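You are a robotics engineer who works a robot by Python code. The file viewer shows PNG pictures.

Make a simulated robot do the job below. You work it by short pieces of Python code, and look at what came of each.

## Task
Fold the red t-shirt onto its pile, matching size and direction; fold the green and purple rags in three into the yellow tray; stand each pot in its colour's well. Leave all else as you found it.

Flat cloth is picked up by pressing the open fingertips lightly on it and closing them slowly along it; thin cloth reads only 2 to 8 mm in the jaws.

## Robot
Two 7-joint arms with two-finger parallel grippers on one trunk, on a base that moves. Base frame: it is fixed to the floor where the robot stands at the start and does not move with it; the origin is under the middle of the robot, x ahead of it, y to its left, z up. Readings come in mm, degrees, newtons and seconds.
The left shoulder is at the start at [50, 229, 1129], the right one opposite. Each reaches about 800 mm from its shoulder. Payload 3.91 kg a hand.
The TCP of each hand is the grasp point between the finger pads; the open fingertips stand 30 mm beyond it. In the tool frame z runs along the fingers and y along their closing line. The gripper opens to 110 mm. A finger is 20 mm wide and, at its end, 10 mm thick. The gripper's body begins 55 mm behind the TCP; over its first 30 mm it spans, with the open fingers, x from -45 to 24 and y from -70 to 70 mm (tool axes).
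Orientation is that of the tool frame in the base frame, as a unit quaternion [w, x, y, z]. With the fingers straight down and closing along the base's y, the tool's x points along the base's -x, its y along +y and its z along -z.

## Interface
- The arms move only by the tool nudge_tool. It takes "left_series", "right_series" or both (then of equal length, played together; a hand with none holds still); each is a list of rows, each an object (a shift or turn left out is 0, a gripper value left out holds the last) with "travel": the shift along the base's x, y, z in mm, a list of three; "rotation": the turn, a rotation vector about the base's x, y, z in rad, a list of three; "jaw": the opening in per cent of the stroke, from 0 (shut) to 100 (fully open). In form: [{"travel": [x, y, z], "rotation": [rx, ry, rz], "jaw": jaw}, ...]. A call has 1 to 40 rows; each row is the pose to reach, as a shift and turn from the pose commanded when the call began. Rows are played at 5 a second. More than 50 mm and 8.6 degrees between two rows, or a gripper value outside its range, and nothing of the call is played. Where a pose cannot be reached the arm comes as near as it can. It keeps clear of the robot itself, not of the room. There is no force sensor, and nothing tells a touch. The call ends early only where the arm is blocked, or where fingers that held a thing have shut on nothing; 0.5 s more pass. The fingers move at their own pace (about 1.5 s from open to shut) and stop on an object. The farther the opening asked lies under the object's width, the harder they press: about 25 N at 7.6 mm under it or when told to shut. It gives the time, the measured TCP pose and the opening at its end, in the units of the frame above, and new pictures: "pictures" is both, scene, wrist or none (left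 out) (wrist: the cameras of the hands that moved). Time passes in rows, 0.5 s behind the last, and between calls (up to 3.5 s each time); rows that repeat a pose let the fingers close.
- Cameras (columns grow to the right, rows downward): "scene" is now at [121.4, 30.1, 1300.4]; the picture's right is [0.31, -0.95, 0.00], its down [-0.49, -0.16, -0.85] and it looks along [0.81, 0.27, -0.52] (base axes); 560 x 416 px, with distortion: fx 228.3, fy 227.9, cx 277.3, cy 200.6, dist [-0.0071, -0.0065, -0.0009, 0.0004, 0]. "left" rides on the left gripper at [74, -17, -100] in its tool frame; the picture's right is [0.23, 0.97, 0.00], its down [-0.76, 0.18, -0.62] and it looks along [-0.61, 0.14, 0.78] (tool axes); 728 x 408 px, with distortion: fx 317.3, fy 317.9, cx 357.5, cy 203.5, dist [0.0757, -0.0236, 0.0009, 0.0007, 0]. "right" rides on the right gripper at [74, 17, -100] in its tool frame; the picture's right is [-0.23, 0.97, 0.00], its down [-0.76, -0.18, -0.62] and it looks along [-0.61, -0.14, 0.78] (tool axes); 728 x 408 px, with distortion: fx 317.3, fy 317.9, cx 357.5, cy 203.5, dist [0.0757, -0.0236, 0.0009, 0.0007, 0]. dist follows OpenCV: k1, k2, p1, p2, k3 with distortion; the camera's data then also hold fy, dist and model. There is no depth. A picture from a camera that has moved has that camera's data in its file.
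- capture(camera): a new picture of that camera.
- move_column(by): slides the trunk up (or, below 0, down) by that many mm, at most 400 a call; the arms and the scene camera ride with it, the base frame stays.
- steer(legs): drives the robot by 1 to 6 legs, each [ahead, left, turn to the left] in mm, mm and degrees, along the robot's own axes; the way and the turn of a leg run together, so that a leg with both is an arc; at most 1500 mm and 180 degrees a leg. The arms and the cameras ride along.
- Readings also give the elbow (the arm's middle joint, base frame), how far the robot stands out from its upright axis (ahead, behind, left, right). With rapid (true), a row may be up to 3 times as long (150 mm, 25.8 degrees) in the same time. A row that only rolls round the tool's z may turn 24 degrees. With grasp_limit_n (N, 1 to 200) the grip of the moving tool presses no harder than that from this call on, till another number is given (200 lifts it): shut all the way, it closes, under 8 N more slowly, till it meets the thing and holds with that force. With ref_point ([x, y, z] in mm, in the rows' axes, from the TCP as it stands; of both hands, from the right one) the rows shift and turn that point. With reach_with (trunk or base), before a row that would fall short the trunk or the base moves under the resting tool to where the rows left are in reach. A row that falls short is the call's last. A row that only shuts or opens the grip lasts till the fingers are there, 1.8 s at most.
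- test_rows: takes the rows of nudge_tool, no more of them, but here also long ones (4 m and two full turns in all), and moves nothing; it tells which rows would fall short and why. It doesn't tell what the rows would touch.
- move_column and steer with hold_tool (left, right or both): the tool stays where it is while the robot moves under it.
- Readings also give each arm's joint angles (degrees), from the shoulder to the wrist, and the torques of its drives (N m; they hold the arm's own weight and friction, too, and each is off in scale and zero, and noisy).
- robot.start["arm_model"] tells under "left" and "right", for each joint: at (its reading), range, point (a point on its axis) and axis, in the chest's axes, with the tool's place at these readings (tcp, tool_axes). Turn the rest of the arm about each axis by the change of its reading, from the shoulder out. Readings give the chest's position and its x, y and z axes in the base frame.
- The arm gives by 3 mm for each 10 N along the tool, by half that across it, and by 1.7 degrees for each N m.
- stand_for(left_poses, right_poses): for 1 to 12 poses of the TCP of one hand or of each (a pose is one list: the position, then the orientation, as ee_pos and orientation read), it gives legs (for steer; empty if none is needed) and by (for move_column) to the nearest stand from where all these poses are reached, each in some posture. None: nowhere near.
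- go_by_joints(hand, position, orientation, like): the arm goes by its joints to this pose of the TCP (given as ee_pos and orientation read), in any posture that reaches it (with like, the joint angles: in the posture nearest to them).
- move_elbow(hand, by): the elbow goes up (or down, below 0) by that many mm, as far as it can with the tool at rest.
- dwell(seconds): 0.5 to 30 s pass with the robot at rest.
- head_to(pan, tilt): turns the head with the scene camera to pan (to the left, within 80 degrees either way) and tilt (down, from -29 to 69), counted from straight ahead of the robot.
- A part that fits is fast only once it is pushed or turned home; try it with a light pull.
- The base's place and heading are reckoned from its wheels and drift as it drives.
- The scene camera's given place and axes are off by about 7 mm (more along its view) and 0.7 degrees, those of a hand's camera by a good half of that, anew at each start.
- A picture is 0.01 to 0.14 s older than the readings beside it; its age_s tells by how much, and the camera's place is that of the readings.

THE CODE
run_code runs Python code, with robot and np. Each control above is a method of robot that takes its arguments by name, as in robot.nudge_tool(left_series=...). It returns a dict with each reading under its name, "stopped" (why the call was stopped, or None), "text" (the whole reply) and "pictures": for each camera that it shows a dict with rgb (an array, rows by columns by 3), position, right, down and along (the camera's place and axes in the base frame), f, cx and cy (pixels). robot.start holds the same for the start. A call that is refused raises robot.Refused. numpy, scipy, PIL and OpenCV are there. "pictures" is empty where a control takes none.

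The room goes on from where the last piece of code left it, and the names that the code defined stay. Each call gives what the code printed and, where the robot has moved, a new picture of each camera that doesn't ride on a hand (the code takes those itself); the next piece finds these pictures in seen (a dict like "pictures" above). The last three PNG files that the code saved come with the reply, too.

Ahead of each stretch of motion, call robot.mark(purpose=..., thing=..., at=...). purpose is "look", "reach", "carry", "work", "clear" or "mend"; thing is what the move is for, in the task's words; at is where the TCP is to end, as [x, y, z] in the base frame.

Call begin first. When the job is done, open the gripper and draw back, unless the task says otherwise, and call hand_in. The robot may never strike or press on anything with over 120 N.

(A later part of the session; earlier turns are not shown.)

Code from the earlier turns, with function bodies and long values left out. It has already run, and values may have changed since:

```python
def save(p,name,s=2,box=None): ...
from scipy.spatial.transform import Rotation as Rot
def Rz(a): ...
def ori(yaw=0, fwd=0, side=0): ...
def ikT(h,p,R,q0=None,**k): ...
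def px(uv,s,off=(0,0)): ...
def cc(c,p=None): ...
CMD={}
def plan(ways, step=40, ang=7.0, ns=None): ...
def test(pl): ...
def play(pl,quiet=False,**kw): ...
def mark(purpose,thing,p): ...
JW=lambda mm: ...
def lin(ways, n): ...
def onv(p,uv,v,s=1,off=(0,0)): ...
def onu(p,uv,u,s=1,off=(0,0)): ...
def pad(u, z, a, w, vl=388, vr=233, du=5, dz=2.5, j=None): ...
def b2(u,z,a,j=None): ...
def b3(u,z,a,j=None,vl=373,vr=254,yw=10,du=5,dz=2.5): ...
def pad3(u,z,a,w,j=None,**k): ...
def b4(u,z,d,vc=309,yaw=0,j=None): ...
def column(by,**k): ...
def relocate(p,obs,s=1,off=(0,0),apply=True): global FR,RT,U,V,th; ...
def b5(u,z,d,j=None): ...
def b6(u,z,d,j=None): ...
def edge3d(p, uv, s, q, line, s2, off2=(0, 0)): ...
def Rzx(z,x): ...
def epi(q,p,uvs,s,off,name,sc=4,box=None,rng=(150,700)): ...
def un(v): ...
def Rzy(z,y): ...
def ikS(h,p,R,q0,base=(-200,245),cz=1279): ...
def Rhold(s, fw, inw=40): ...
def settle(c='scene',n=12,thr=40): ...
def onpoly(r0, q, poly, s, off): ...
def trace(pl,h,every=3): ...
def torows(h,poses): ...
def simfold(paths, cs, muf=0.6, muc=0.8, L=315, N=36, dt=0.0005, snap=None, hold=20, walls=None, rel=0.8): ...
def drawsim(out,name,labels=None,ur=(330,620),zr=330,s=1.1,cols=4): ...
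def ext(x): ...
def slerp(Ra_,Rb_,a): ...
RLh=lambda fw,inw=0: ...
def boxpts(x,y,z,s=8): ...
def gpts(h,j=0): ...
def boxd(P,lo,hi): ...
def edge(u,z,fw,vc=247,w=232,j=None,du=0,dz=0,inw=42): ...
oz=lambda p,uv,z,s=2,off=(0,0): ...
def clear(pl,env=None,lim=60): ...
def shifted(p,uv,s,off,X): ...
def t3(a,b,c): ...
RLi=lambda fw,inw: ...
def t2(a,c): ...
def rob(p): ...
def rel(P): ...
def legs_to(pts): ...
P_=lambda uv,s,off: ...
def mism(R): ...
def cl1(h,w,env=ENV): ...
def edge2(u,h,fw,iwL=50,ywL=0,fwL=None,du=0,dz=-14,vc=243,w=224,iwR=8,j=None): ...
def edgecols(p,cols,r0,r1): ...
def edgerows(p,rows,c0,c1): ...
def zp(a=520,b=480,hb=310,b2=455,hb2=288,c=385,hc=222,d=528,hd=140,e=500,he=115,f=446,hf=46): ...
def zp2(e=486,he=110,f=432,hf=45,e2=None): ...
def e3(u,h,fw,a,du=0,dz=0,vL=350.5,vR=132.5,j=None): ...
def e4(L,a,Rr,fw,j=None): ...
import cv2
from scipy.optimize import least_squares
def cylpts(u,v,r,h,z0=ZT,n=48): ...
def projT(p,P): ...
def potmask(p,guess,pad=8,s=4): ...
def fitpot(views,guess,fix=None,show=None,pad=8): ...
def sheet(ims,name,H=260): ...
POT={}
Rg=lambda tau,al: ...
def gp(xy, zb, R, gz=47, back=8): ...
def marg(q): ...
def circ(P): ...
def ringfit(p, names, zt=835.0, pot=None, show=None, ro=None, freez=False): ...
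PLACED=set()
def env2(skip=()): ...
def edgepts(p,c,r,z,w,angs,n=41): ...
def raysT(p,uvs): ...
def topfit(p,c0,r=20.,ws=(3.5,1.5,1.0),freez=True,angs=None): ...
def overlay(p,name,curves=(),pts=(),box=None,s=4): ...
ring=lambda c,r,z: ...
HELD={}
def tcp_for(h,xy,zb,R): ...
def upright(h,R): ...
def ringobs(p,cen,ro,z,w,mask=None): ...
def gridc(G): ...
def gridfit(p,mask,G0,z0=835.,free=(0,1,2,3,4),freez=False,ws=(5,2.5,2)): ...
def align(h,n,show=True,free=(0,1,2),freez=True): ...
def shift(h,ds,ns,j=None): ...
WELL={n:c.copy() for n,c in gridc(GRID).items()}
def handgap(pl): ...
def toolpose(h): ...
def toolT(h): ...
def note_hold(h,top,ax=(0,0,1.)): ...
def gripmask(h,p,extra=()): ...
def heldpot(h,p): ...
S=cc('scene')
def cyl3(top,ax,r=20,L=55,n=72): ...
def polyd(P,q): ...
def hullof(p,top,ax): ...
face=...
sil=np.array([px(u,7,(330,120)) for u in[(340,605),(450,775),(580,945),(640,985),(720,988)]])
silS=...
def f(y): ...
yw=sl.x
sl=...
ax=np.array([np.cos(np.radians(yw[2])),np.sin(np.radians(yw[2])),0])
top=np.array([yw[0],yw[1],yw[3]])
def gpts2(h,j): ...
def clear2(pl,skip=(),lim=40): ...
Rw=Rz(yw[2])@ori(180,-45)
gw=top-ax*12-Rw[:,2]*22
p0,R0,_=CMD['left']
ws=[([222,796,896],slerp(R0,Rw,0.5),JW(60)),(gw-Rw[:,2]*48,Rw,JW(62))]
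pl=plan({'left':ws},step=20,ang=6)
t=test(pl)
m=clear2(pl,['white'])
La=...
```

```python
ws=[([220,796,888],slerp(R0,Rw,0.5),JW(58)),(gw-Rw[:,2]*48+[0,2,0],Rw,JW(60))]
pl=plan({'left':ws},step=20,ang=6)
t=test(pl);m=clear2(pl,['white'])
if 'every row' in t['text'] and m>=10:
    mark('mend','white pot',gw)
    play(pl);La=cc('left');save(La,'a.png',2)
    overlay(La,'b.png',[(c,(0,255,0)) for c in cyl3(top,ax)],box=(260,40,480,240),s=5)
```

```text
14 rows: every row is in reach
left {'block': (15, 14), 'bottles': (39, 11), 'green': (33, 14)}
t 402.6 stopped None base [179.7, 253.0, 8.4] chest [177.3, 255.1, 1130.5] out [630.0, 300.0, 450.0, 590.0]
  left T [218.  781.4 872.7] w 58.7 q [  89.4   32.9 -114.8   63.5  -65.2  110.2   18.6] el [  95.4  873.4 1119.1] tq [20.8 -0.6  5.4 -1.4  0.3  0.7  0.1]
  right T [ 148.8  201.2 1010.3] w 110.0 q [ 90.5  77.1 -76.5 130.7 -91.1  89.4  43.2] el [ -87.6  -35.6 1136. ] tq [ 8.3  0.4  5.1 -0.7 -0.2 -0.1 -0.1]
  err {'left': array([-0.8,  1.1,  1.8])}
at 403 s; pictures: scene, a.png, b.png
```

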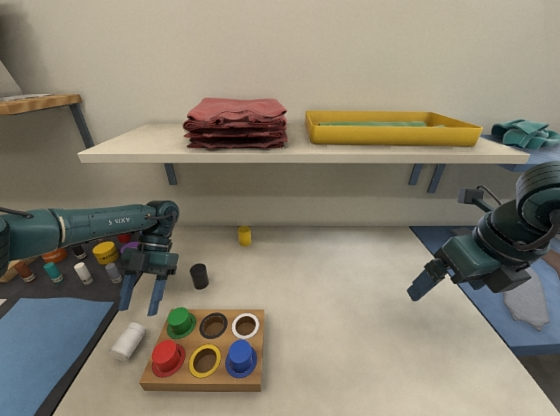

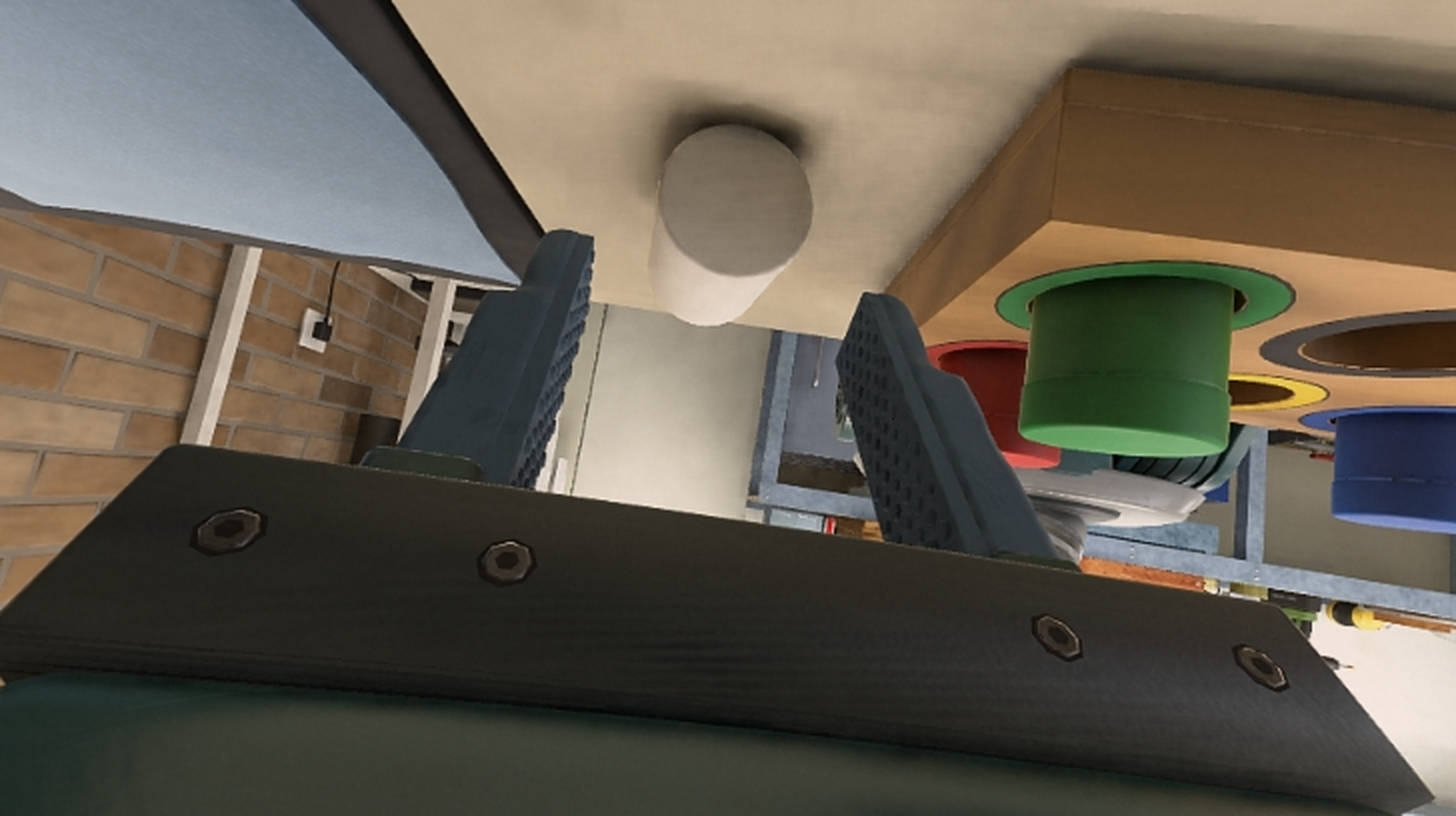

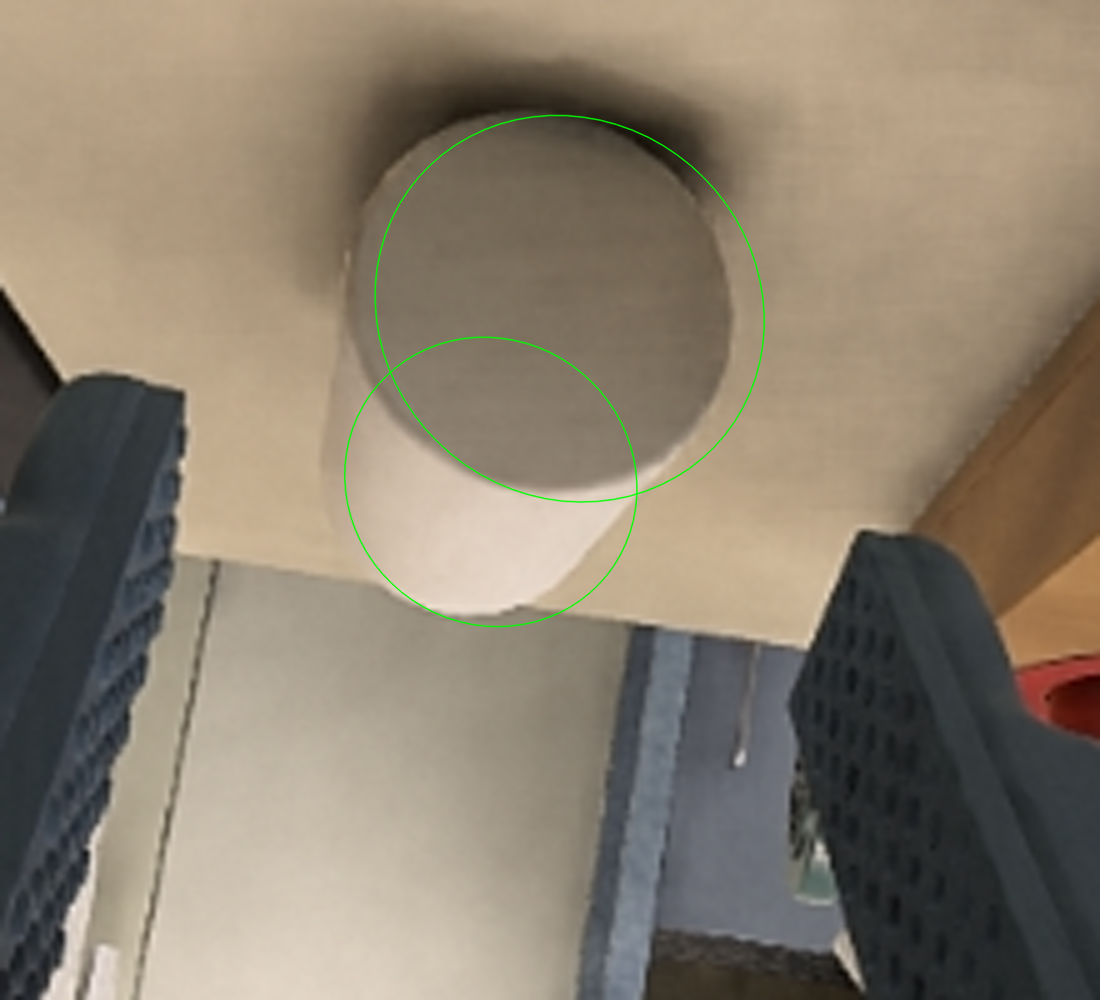

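```python
face=np.array([px(u,5,(260,40)) for u in[(540,109),(660,153),(724,260),(731,330),(682,442),(570,493),(450,458),(362,360),(346,270),(398,158)]])
sil=np.array([px(u,5,(260,40)) for u in[(322,460),(380,585),(460,615),(548,590),(632,500)]])
def f(y):
    top=[y[0],y[1],y[3]];ax=[np.cos(np.radians(y[2])),np.sin(np.radians(y[2])),0]
    return np.r_[polyd(projT(La,cyl3(top,ax)[0]),face),polyd(hullof(La,top,ax),sil)*0.5,(y[0]-181.8)*0.1]
sl=least_squares(f,yw);print(sl.x.round(1),np.abs(sl.fun).max());yw=sl.x
ax=np.array([np.cos(np.radians(yw[2])),np.sin(np.radians(yw[2])),0]);top=np.array([yw[0],yw[1],yw[3]])
Rw=Rz(yw[2])@ori(180,-45);gw=top-ax*12-Rw[:,2]*22
err=toolT('left')[0]-CMD['left'][0];print(gw,err)
pl=plan({'left':[(gw-err*0.7,Rw,JW(58))]},step=10,ang=4)
t=test(pl);m=clear2(pl,['white'])
if 'every row' in t['text'] and m>=4:
    play(pl);La=cc('left')
    overlay(La,'b.png',[(c,(0,255,0)) for c in cyl3(top,ax)],box=(240,60,500,280),s=4)
```

```text
[181.1 787.1 -11.2 820.6] 1.2460518915064112
[184.6 786.4 836.2] [-0.8  1.1  1.8]
5 rows: every row is in reach
left {'table': (6, 5), 'block': (8, 5), 'green': (15, 5), 'black': (39, 5)}
t 404.0 stopped None base [179.7, 253.0, 8.4] chest [177.4, 255.1, 1130.5] out [600.0, 300.0, 470.0, 590.0]
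  left T [184.1 786.8 836.3] w 58.7 q [  86.8   37.1 -116.    72.4  -67.9  104.7   20.7] el [  83.   892.4 1106.9] tq [18.8  0.7  5.4 -0.7  0.2  0.6 -0. ]
  right T [ 148.8  201.2 1010.3] w 110.0 q [ 90.5  77.1 -76.5 130.7 -91.1  89.4  43.2] el [ -87.6  -35.6 1136. ] tq [ 8.6 -0.1  4.8 -0.6 -0.2 -0.1 -0.1]
  err {'left': array([-1. ,  1.2,  1.4])}
at 404 s; pictures: scene, b.png
```

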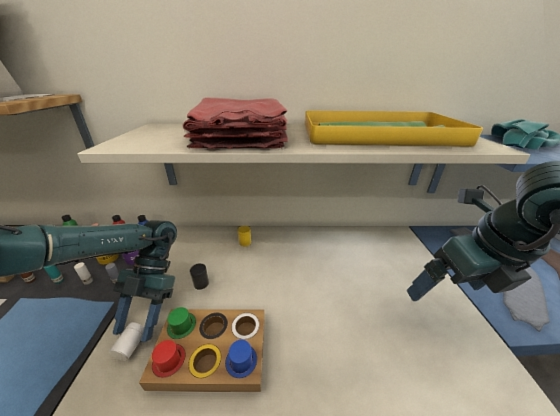

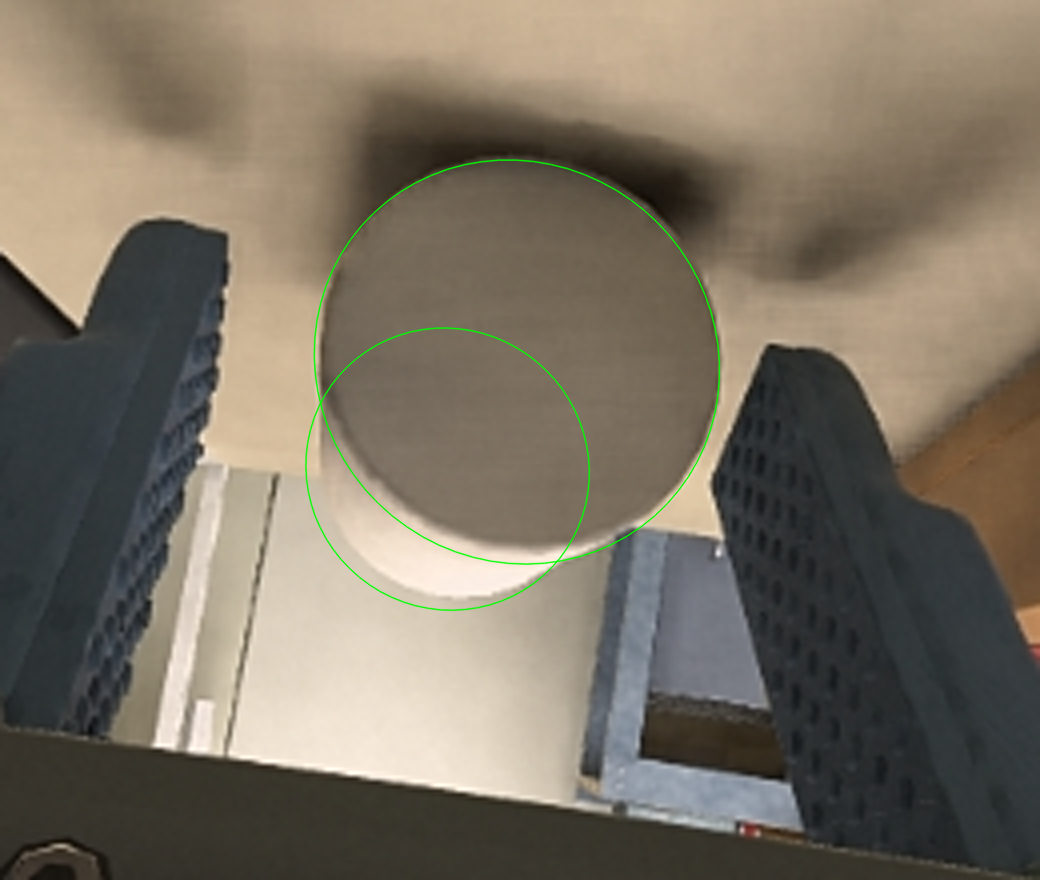

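```python
p0,R0,_=CMD['left']
play({'left':[(p0,R0,0)]},grasp_limit_n=18)
La=cc('left')
pp,Rt=toolT('left');yv=Rt[:,1];a=un(np.array([ax[0],ax[1],0.012]));a=un(a-yv*(a@yv))
tp=top-yv*((top-pp)@yv)
note_hold('left',tp,a);print(HELD['left'])
overlay(La,'b.png',[(c,(0,255,0)) for c in cyl3(tp,a)],box=(240,60,500,280),s=4)
R1=upright('left',Rg(45,-88));wl=WELL['white']+[-2.5,-0.5]
Rm=Rz(-30)@ori(180,0);Rm2=Rg(32,-62)
ws=[(p0+[4,4,40],R0,None),([185,775,945],Rm,None),([184,680,955],Rm2,None),(tcp_for('left',wl+[0,25],870,R1),R1,None),(tcp_for('left',wl,845,R1),R1,None)]
pl=plan({'left':ws},step=28,ang=7.5,ns=[2,0,0,0,3])
t=test(pl);m=clear2(pl,['white']);trace(pl,'left',3)
H=HELD['left'];print([(p+R@(H['top']-55*H['ax'])).round().tolist() for p,R,j in pl['left']][::2])
```

```text
t 405.2 stopped None base [179.7, 253.0, 8.4] chest [177.4, 255.0, 1130.5] out [600.0, 300.0, 470.0, 590.0]
  left T [184.1 786.8 836.3] w 40.1 q [  86.8   37.1 -116.    72.4  -67.9  104.7   20.7] el [  83.   892.4 1106.9] tq [18.8  0.4  5.5 -0.7  0.2  0.6  0. ]
  right T [ 148.9  201.1 1010.2] w 110.0 q [ 90.5  77.1 -76.5 130.7 -91.1  89.4  43.2] el [ -87.6  -35.6 1136. ] tq [ 8.5 -0.   5.  -0.5 -0.2 -0.1 -0.1]
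  err {'left': array([-1. ,  1.2,  1.4])}
{'top': array([ 8.9, -0. , 13.3]), 'ax': array([ 0.7, -0. , -0.7]), 'dz': 55.0}
22 rows: every row is in reach
left {'shelf': (19, 6), 'table': (28, 1), 'green': (31, 1), 'blue': (36, 22)}
3 [  94.   43. -114.   81.  -68.  105.   22.] 0.0 el [  66.  916. 1139.] wr [ 305.  763. 1037.]
6 [ 101.   54. -109.  100.  -76.   96.   22.] 0.0 el [  23.  958. 1162.] wr [ 247.  766. 1104.]
9 [ 104.   64. -106.  115.  -86.   84.   20.] 0.0 el [ -24.  990. 1163.] wr [ 185.  775. 1135.]
12 [ 102.   70. -103.  121.  -87.   70.    6.] 0.0 el [ -49. 1003. 1153.] wr [ 153.  781. 1135.]
15 [  98.   70. -102.  125.  -86.   53.   -8.] 0.0 el [ -49. 1004. 1143.] wr [ 137.  769. 1116.]
18 [ 89.  61. -99. 119. -74.  45. -32.] 0.0 el [  -4.  980. 1124.] wr [ 165.  735. 1079.]
21 [ 84.  54. -98. 115. -72.  41. -40.] 0.0 el [  23.  959. 1106.] wr [ 177.  707. 1047.]
22 [ 83.  53. -99. 115. -73.  40. -40.] 0.0 el [  27.  955. 1102.] wr [ 177.  702. 1039.]
[[131.0, 800.0, 841.0], [135.0, 802.0, 866.0], [141.0, 802.0, 880.0], [149.0, 798.0, 890.0], [159.0, 790.0, 893.0], [168.0, 766.0, 893.0], [177.0, 725.0, 894.0], [185.0, 678.0, 895.0], [184.0, 624.0, 886.0], [182.0, 578.0, 870.0], [182.0, 558.0, 854.0]]
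at 405 s; pictures: scene, b.png
```

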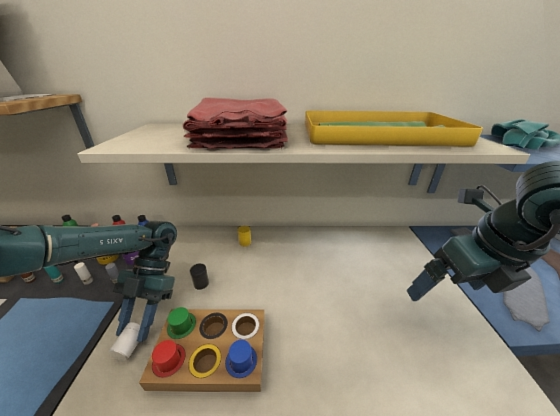

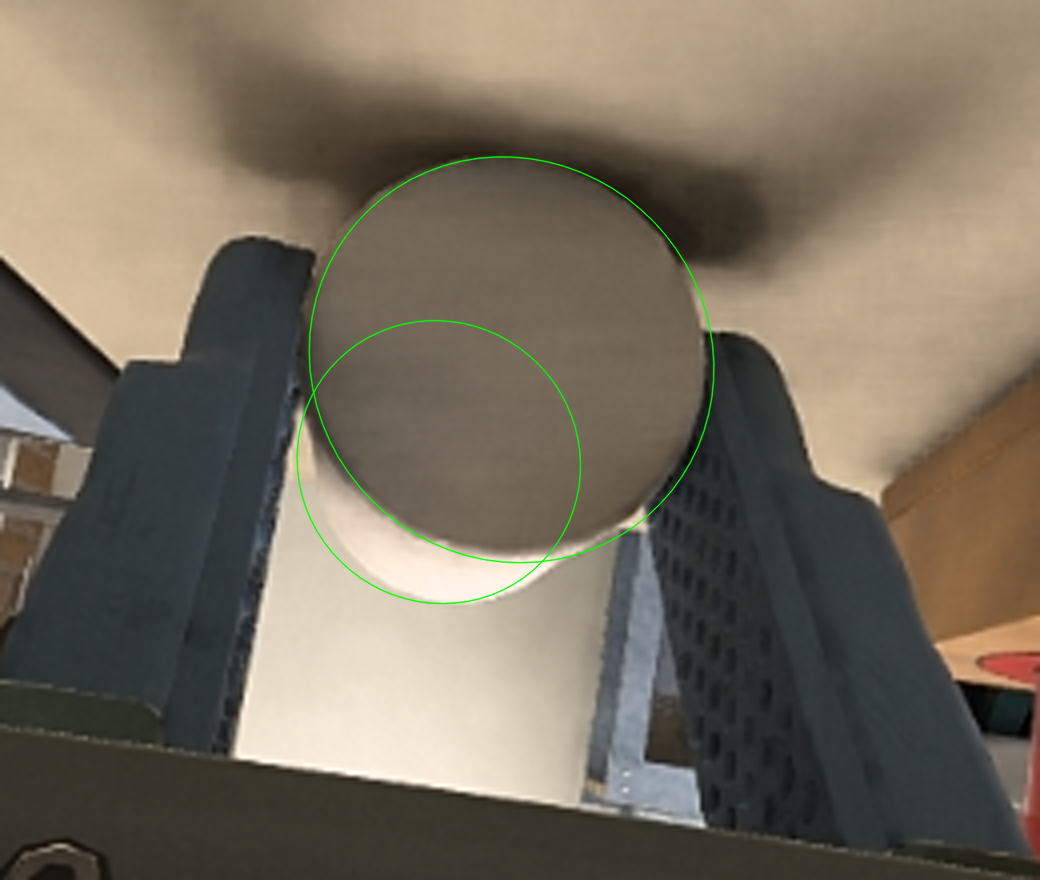

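```python
ws=[(p0+[-2,4,34],R0,None),([160,792,922],Rm,None),([180,690,958],Rm2,None),(tcp_for('left',wl+[0,25],870,R1),R1,None),(tcp_for('left',wl,846,R1),R1,None)]
pl=plan({'left':ws},step=28,ang=7.5,ns=[2,0,0,0,3])
t=test(pl);m=clear2(pl,['white'])
def potclear(pl,h):
    H=HELD[h];m={}
    for i,(p,R,j) in enumerate(pl[h]):
        P=np.concatenate(cyl3(p+R@H['top'],R@H['ax'],n=24));ds={'block':boxd(P,(76,514,801),(222,730,835))}
        for n in PLACED: ds[n]=np.hypot(np.maximum(np.linalg.norm(P[:,:2]-WELL[n],axis=1)-20,0),np.maximum(P[:,2]-866,0)).min()
        for n,d in ds.items():
            if n not in m or d<m[n][0]: m[n]=(round(float(d)),i+1)
    print('pot',m);return min(v[0] for v in m.values())
m2=potclear(pl,'left')
if 'every row' in t['text'] and m>=24 and m2>=9:
    mark('carry','white pot',tcp_for('left',wl,811,R1))
    play(pl)
    d,gap=align('left','white')
```

```text
22 rows: every row is in reach
left {'table': (25, 1), 'green': (26, 1), 'blue': (36, 22)}
pot {'block': (11, 22), 'blue': (25, 22), 'red': (40, 14), 'green': (24, 14)}
t 410.0 stopped None base [179.7, 253.0, 8.4] chest [177.5, 255.0, 1131.0] out [460.0, 300.0, 530.0, 590.0]
  left T [180.7 569.6 906.1] w 40.1 q [  86.    53.  -102.6  115.3  -72.3   37.7  -39.5] el [  26.8  955.4 1113. ] tq [15.3  0.4  7.3  0.6  0.3 -0.7  0.1]
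  right T [ 148.9  201.2 1010.2] w 110.0 q [ 90.4  77.1 -76.5 130.7 -91.1  89.3  43.2] el [ -87.6  -35.6 1136. ] tq [ 8.2  0.2  4.8 -0.6 -0.2 -0.1 -0.1]
  err {'left': array([-0.8,  1. ,  1.9])}
pot bottom [182.51, 552.35, 848.04] axis [-0.0099, 0.0001] e 0.07 | well [178.59, 549.13] z 834.63 ang -0.05 {'black': (15, 0.01), 'white': (19, 0.03)} | corr [-3.82, -3.22] gap 13.4
at 410 s; pictures: scene, a.png
```

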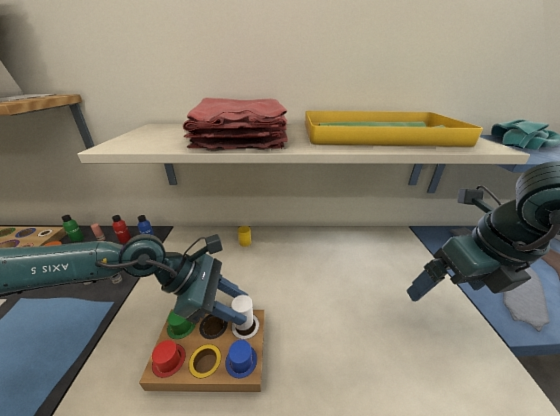

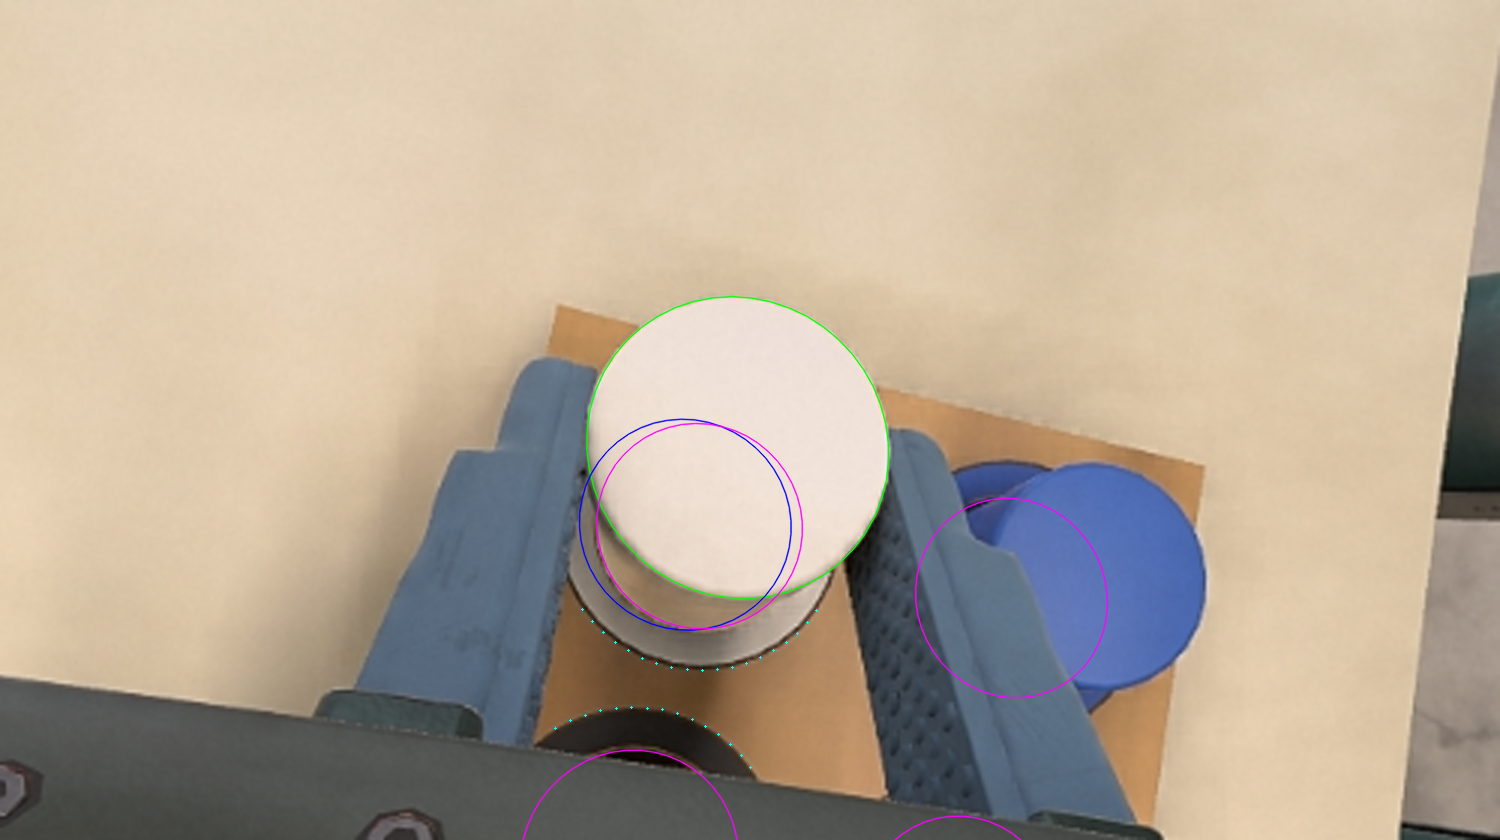

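```python
La=cc('left');S=cc('scene');Ra=cc('right')
x,bot,axp,e=heldpot('left',La)
save(La,'a.png',12,(300,140,410,235));save(S,'s.png',14,(215,280,280,350));save(Ra,'b.png',2)
print(x,bot)
```

```text
[182.  552.4 903.1] [182.5 552.3 848.1]
at 410 s; pictures: a.png, s.png, b.png
```

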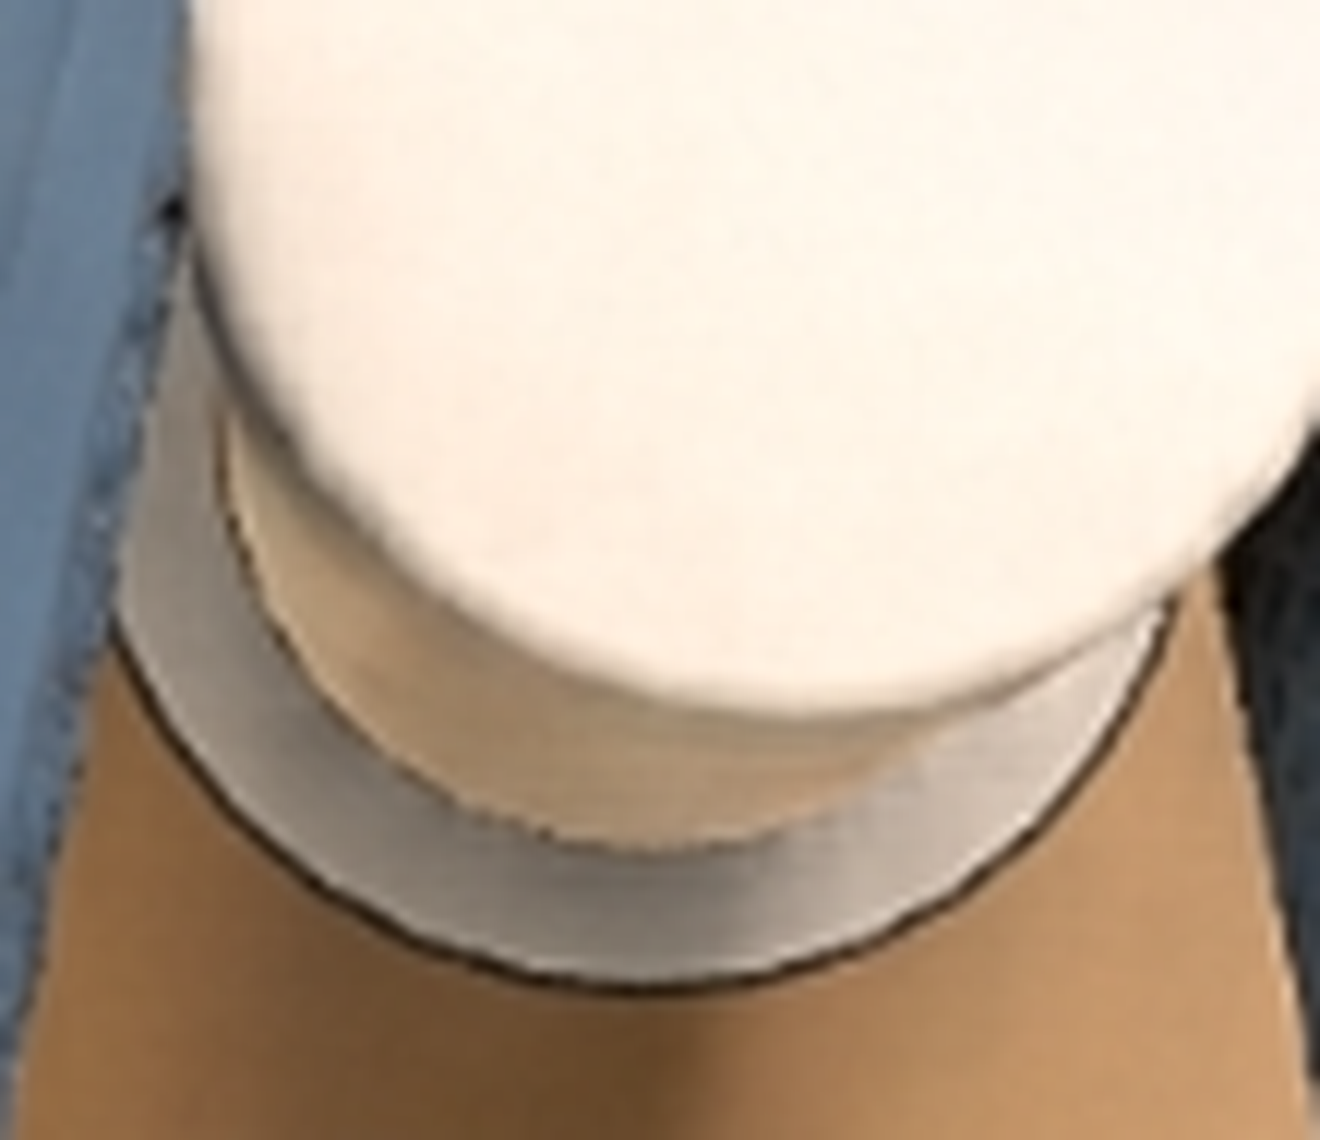

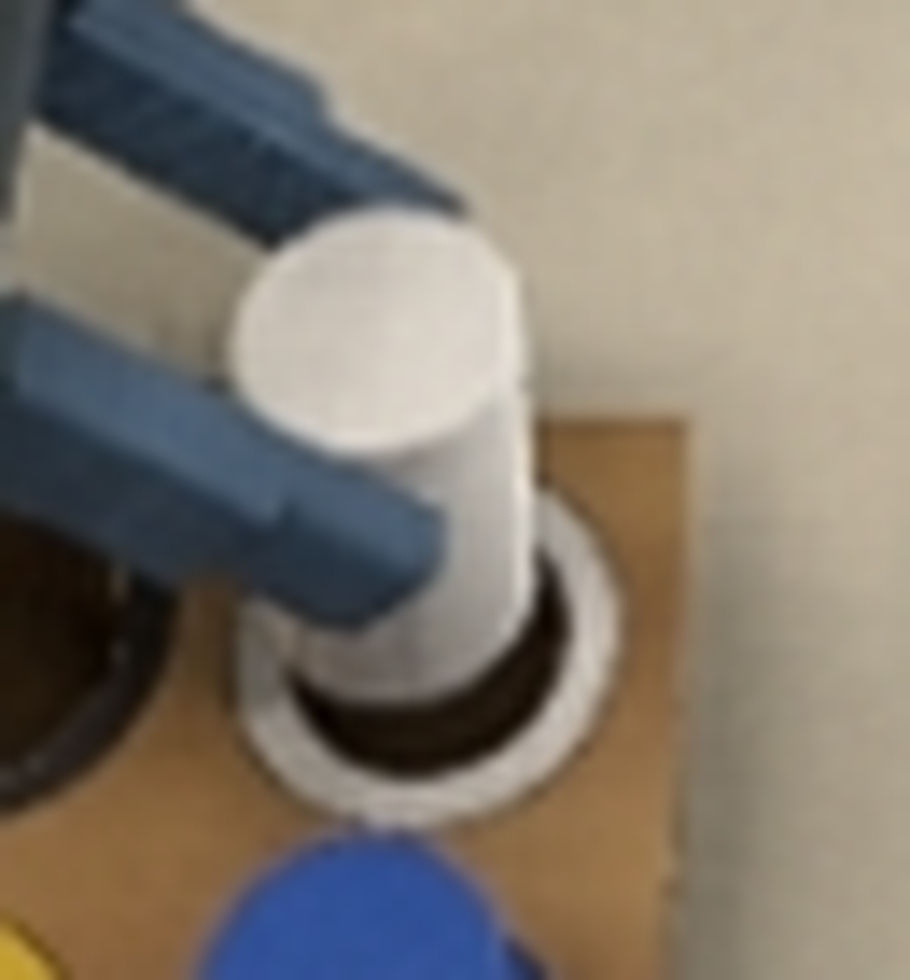

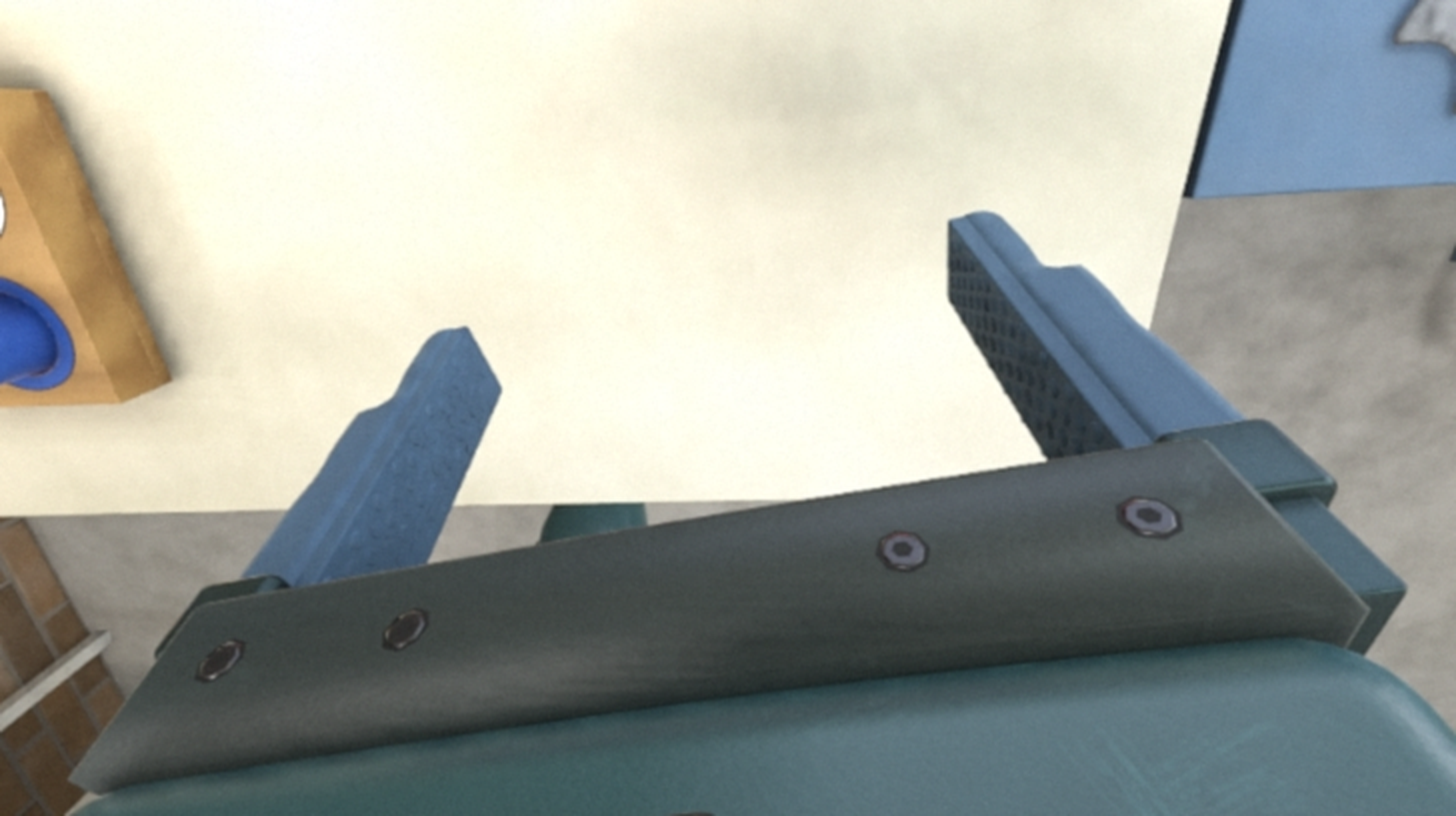

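```python
P=np.array([oz(La,u,x[2]-55,12,(300,140)) for u in[(228,430),(240,520),(280,615),(350,715),(450,800),(560,840),(660,852),(770,835),(860,790)]])
print('free',circ(P).round(2))
sl=least_squares(lambda y:np.linalg.norm(P[:,:2]-y,axis=1)-19.3,bot[:2]);print(sl.x.round(2).tolist(),np.abs(sl.fun).max())
a=un(np.r_[x[:2]-sl.x,55]);print('axis',a.round(4).tolist(),np.degrees(np.arccos(a[2])))
note_hold('left',x,a)
def correct(h,d,dz,n=2):
    # turn the pot upright about its bottom centre and shift it
    pp,Rt=toolT(h);H=HELD[h];a=Rt@H['ax'];b=pp+Rt@(H['top']-55*H['ax']);Q=Rot.from_rotvec(np.cross(a,[0,0,1.])).as_matrix()
    new=b+[d[0],d[1],dz]+Q@(pp-b);p,R,j=CMD[h];return lin({h:[(p+new-pp,Q@R,None)]},[n])
d,gap=align('left','white',show=False)
d=d+(Rt:=toolT('left')[1]@HELD['left']['ax'])[:2]*10
pl=correct('left',d,-(gap-4),3);t=test(pl)
play(pl)
d,gap=align('left','white')
La=cc('left');save(La,'b.png',12,(300,140,410,235))
```

```text
free [179.2 551.8  20.3]
[179.59, 552.97] 0.5230479907993697
axis [0.0432, -0.0111, 0.999] 2.554900294416943
pot bottom [179.59, 552.97, 848.09] axis [0.0432, -0.0111] e 0.06 | well [178.59, 549.14] z 834.64 ang -0.02 {'black': (15, 0.01), 'white': (19, 0.03)} | corr [-1.43, -3.72] gap 13.5
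3 rows: every row is in reach
t 411.1 stopped None base [179.7, 253.0, 8.4] chest [177.5, 255.0, 1131.0] out [460.0, 300.0, 530.0, 590.0]
  left T [177.1 567.  896.5] w 40.1 q [  84.7   53.4 -103.7  116.8  -76.3   33.9  -39.1] el [  24.   956.9 1107.8] tq [14.6  0.3  7.4  0.6  0.2 -0.7  0. ]
  right T [ 148.9  201.1 1010.2] w 110.0 q [ 90.4  77.2 -76.5 130.7 -91.1  89.3  43.2] el [ -87.6  -35.6 1136. ] tq [ 8.4  0.3  4.9 -0.7 -0.2 -0.1 -0.1]
  err {'left': array([-0.9,  1.6,  1.9])}
pot bottom [178.88, 549.55, 839.11] axis [-0.0024, 0.0059] e 0.06 | well [178.57, 549.27] z 835.74 ang -0.03 {'black': (10, 0.02), 'white': (18, 0.02)} | corr [-0.29, -0.34] gap 3.4
at 411 s; pictures: scene, a.png, b.png
```

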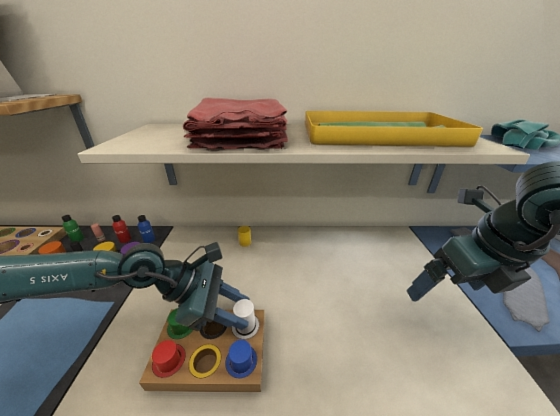

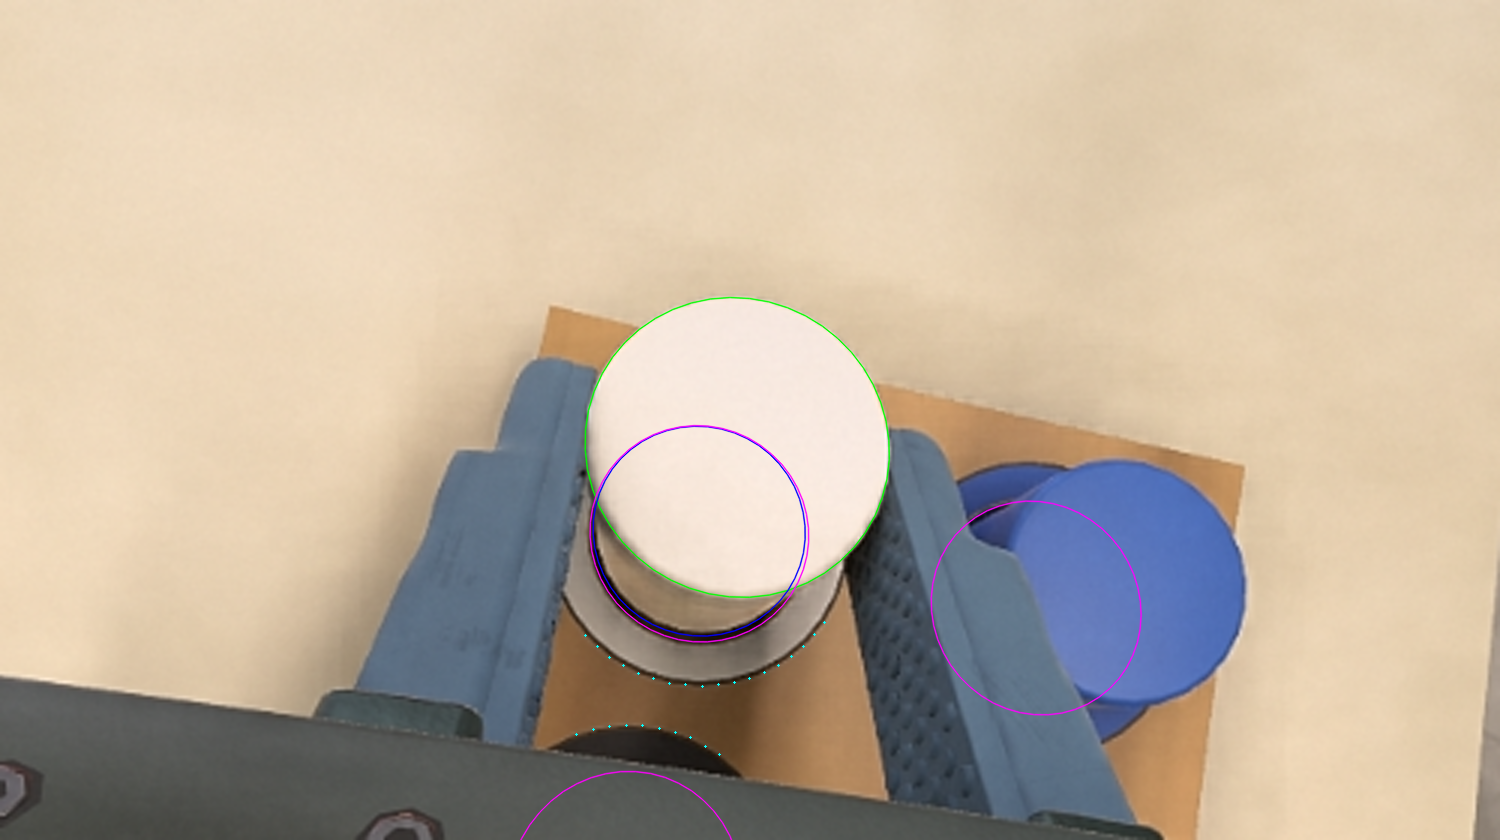

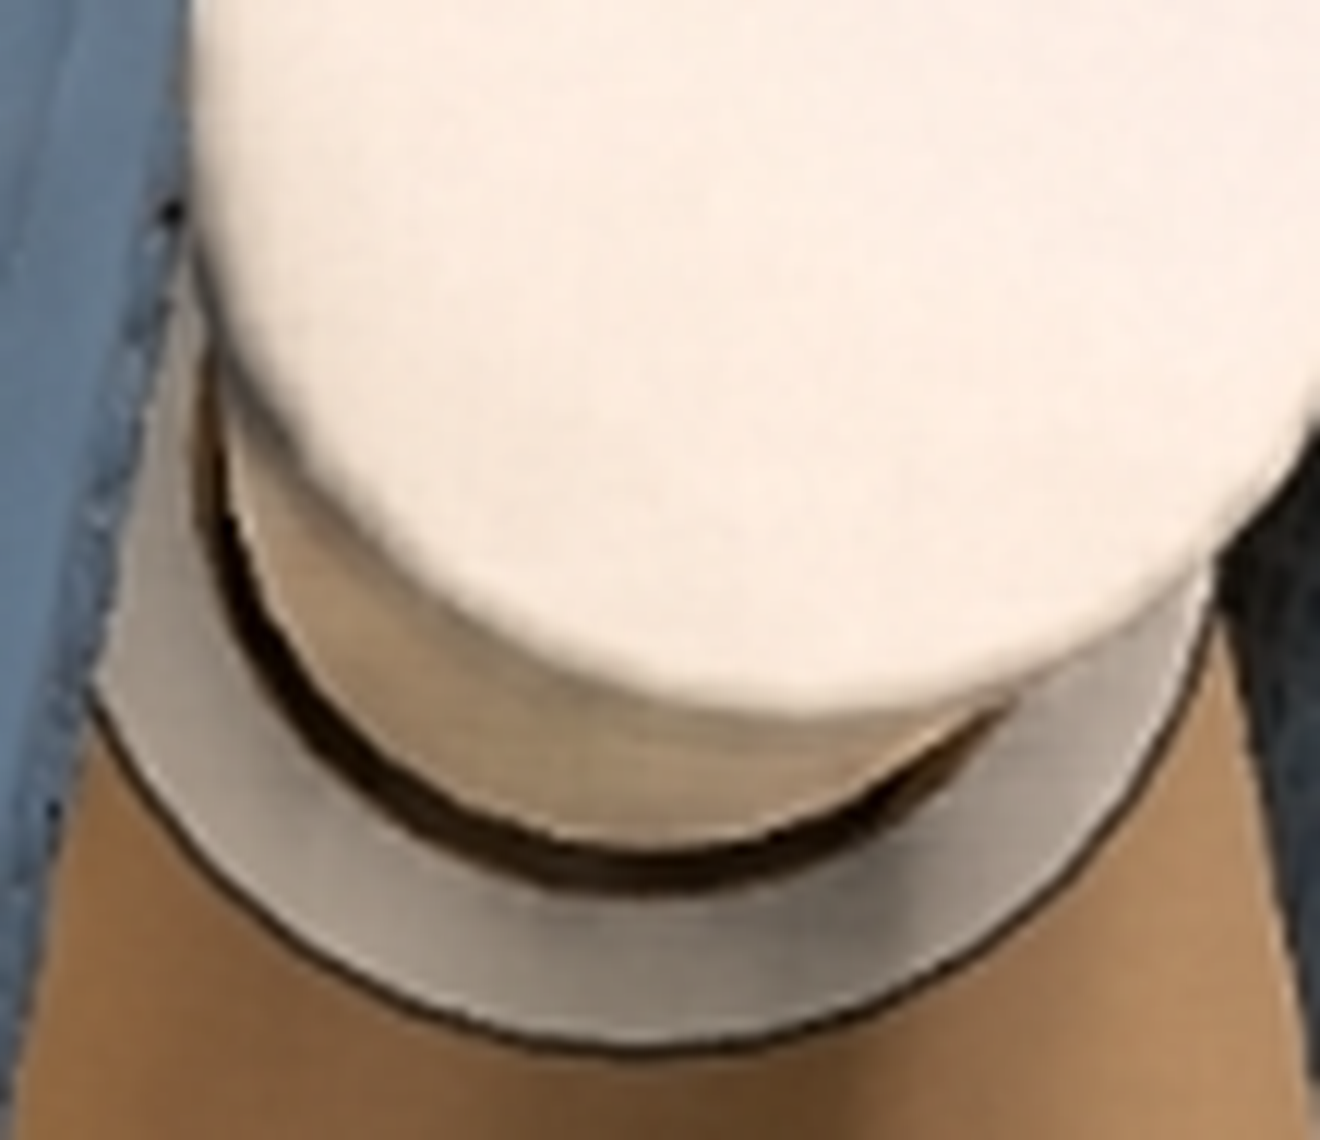

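```python
play(shift('left',[[-0.1,-0.1,-(gap+3)],[-0.1,-0.1,-(gap+21)]],[3,3]))
d2,gap2=align('left','white')
S=cc('scene');save(S,'s.png',8,(130,270,290,400))
```

```text
t 412.7 stopped None base [179.7, 253.0, 8.4] chest [177.5, 255.0, 1131.0] out [460.0, 300.0, 530.0, 590.0]
  left T [177.5 566.6 871.6] w 40.1 q [  81.5   52.4 -104.5  114.9  -77.7   31.7  -40.9] el [  26.6  953.4 1095.9] tq [14.6  0.2  7.4  1.   0.2 -0.8  0. ]
  right T [ 148.9  201.2 1010.2] w 110.0 q [ 90.4  77.2 -76.5 130.7 -91.1  89.3  43.2] el [ -87.6  -35.6 1136. ] tq [ 8.4  0.2  4.9 -0.6 -0.2 -0.1 -0.1]
  err {'left': array([-0.4,  1.4,  1.4])}
pot bottom [179.36, 549.35, 814.36] axis [-0.003, 0.0053] e 0.06 | well [180.47, 551.32] z 869.67 ang 16.4 {'black': (1, -1.45), 'white': (11, -0.11), 'blue': (3, 0.01)} | corr [1.13, 1.92] gap -55.3
at 413 s; pictures: scene, a.png, s.png
```

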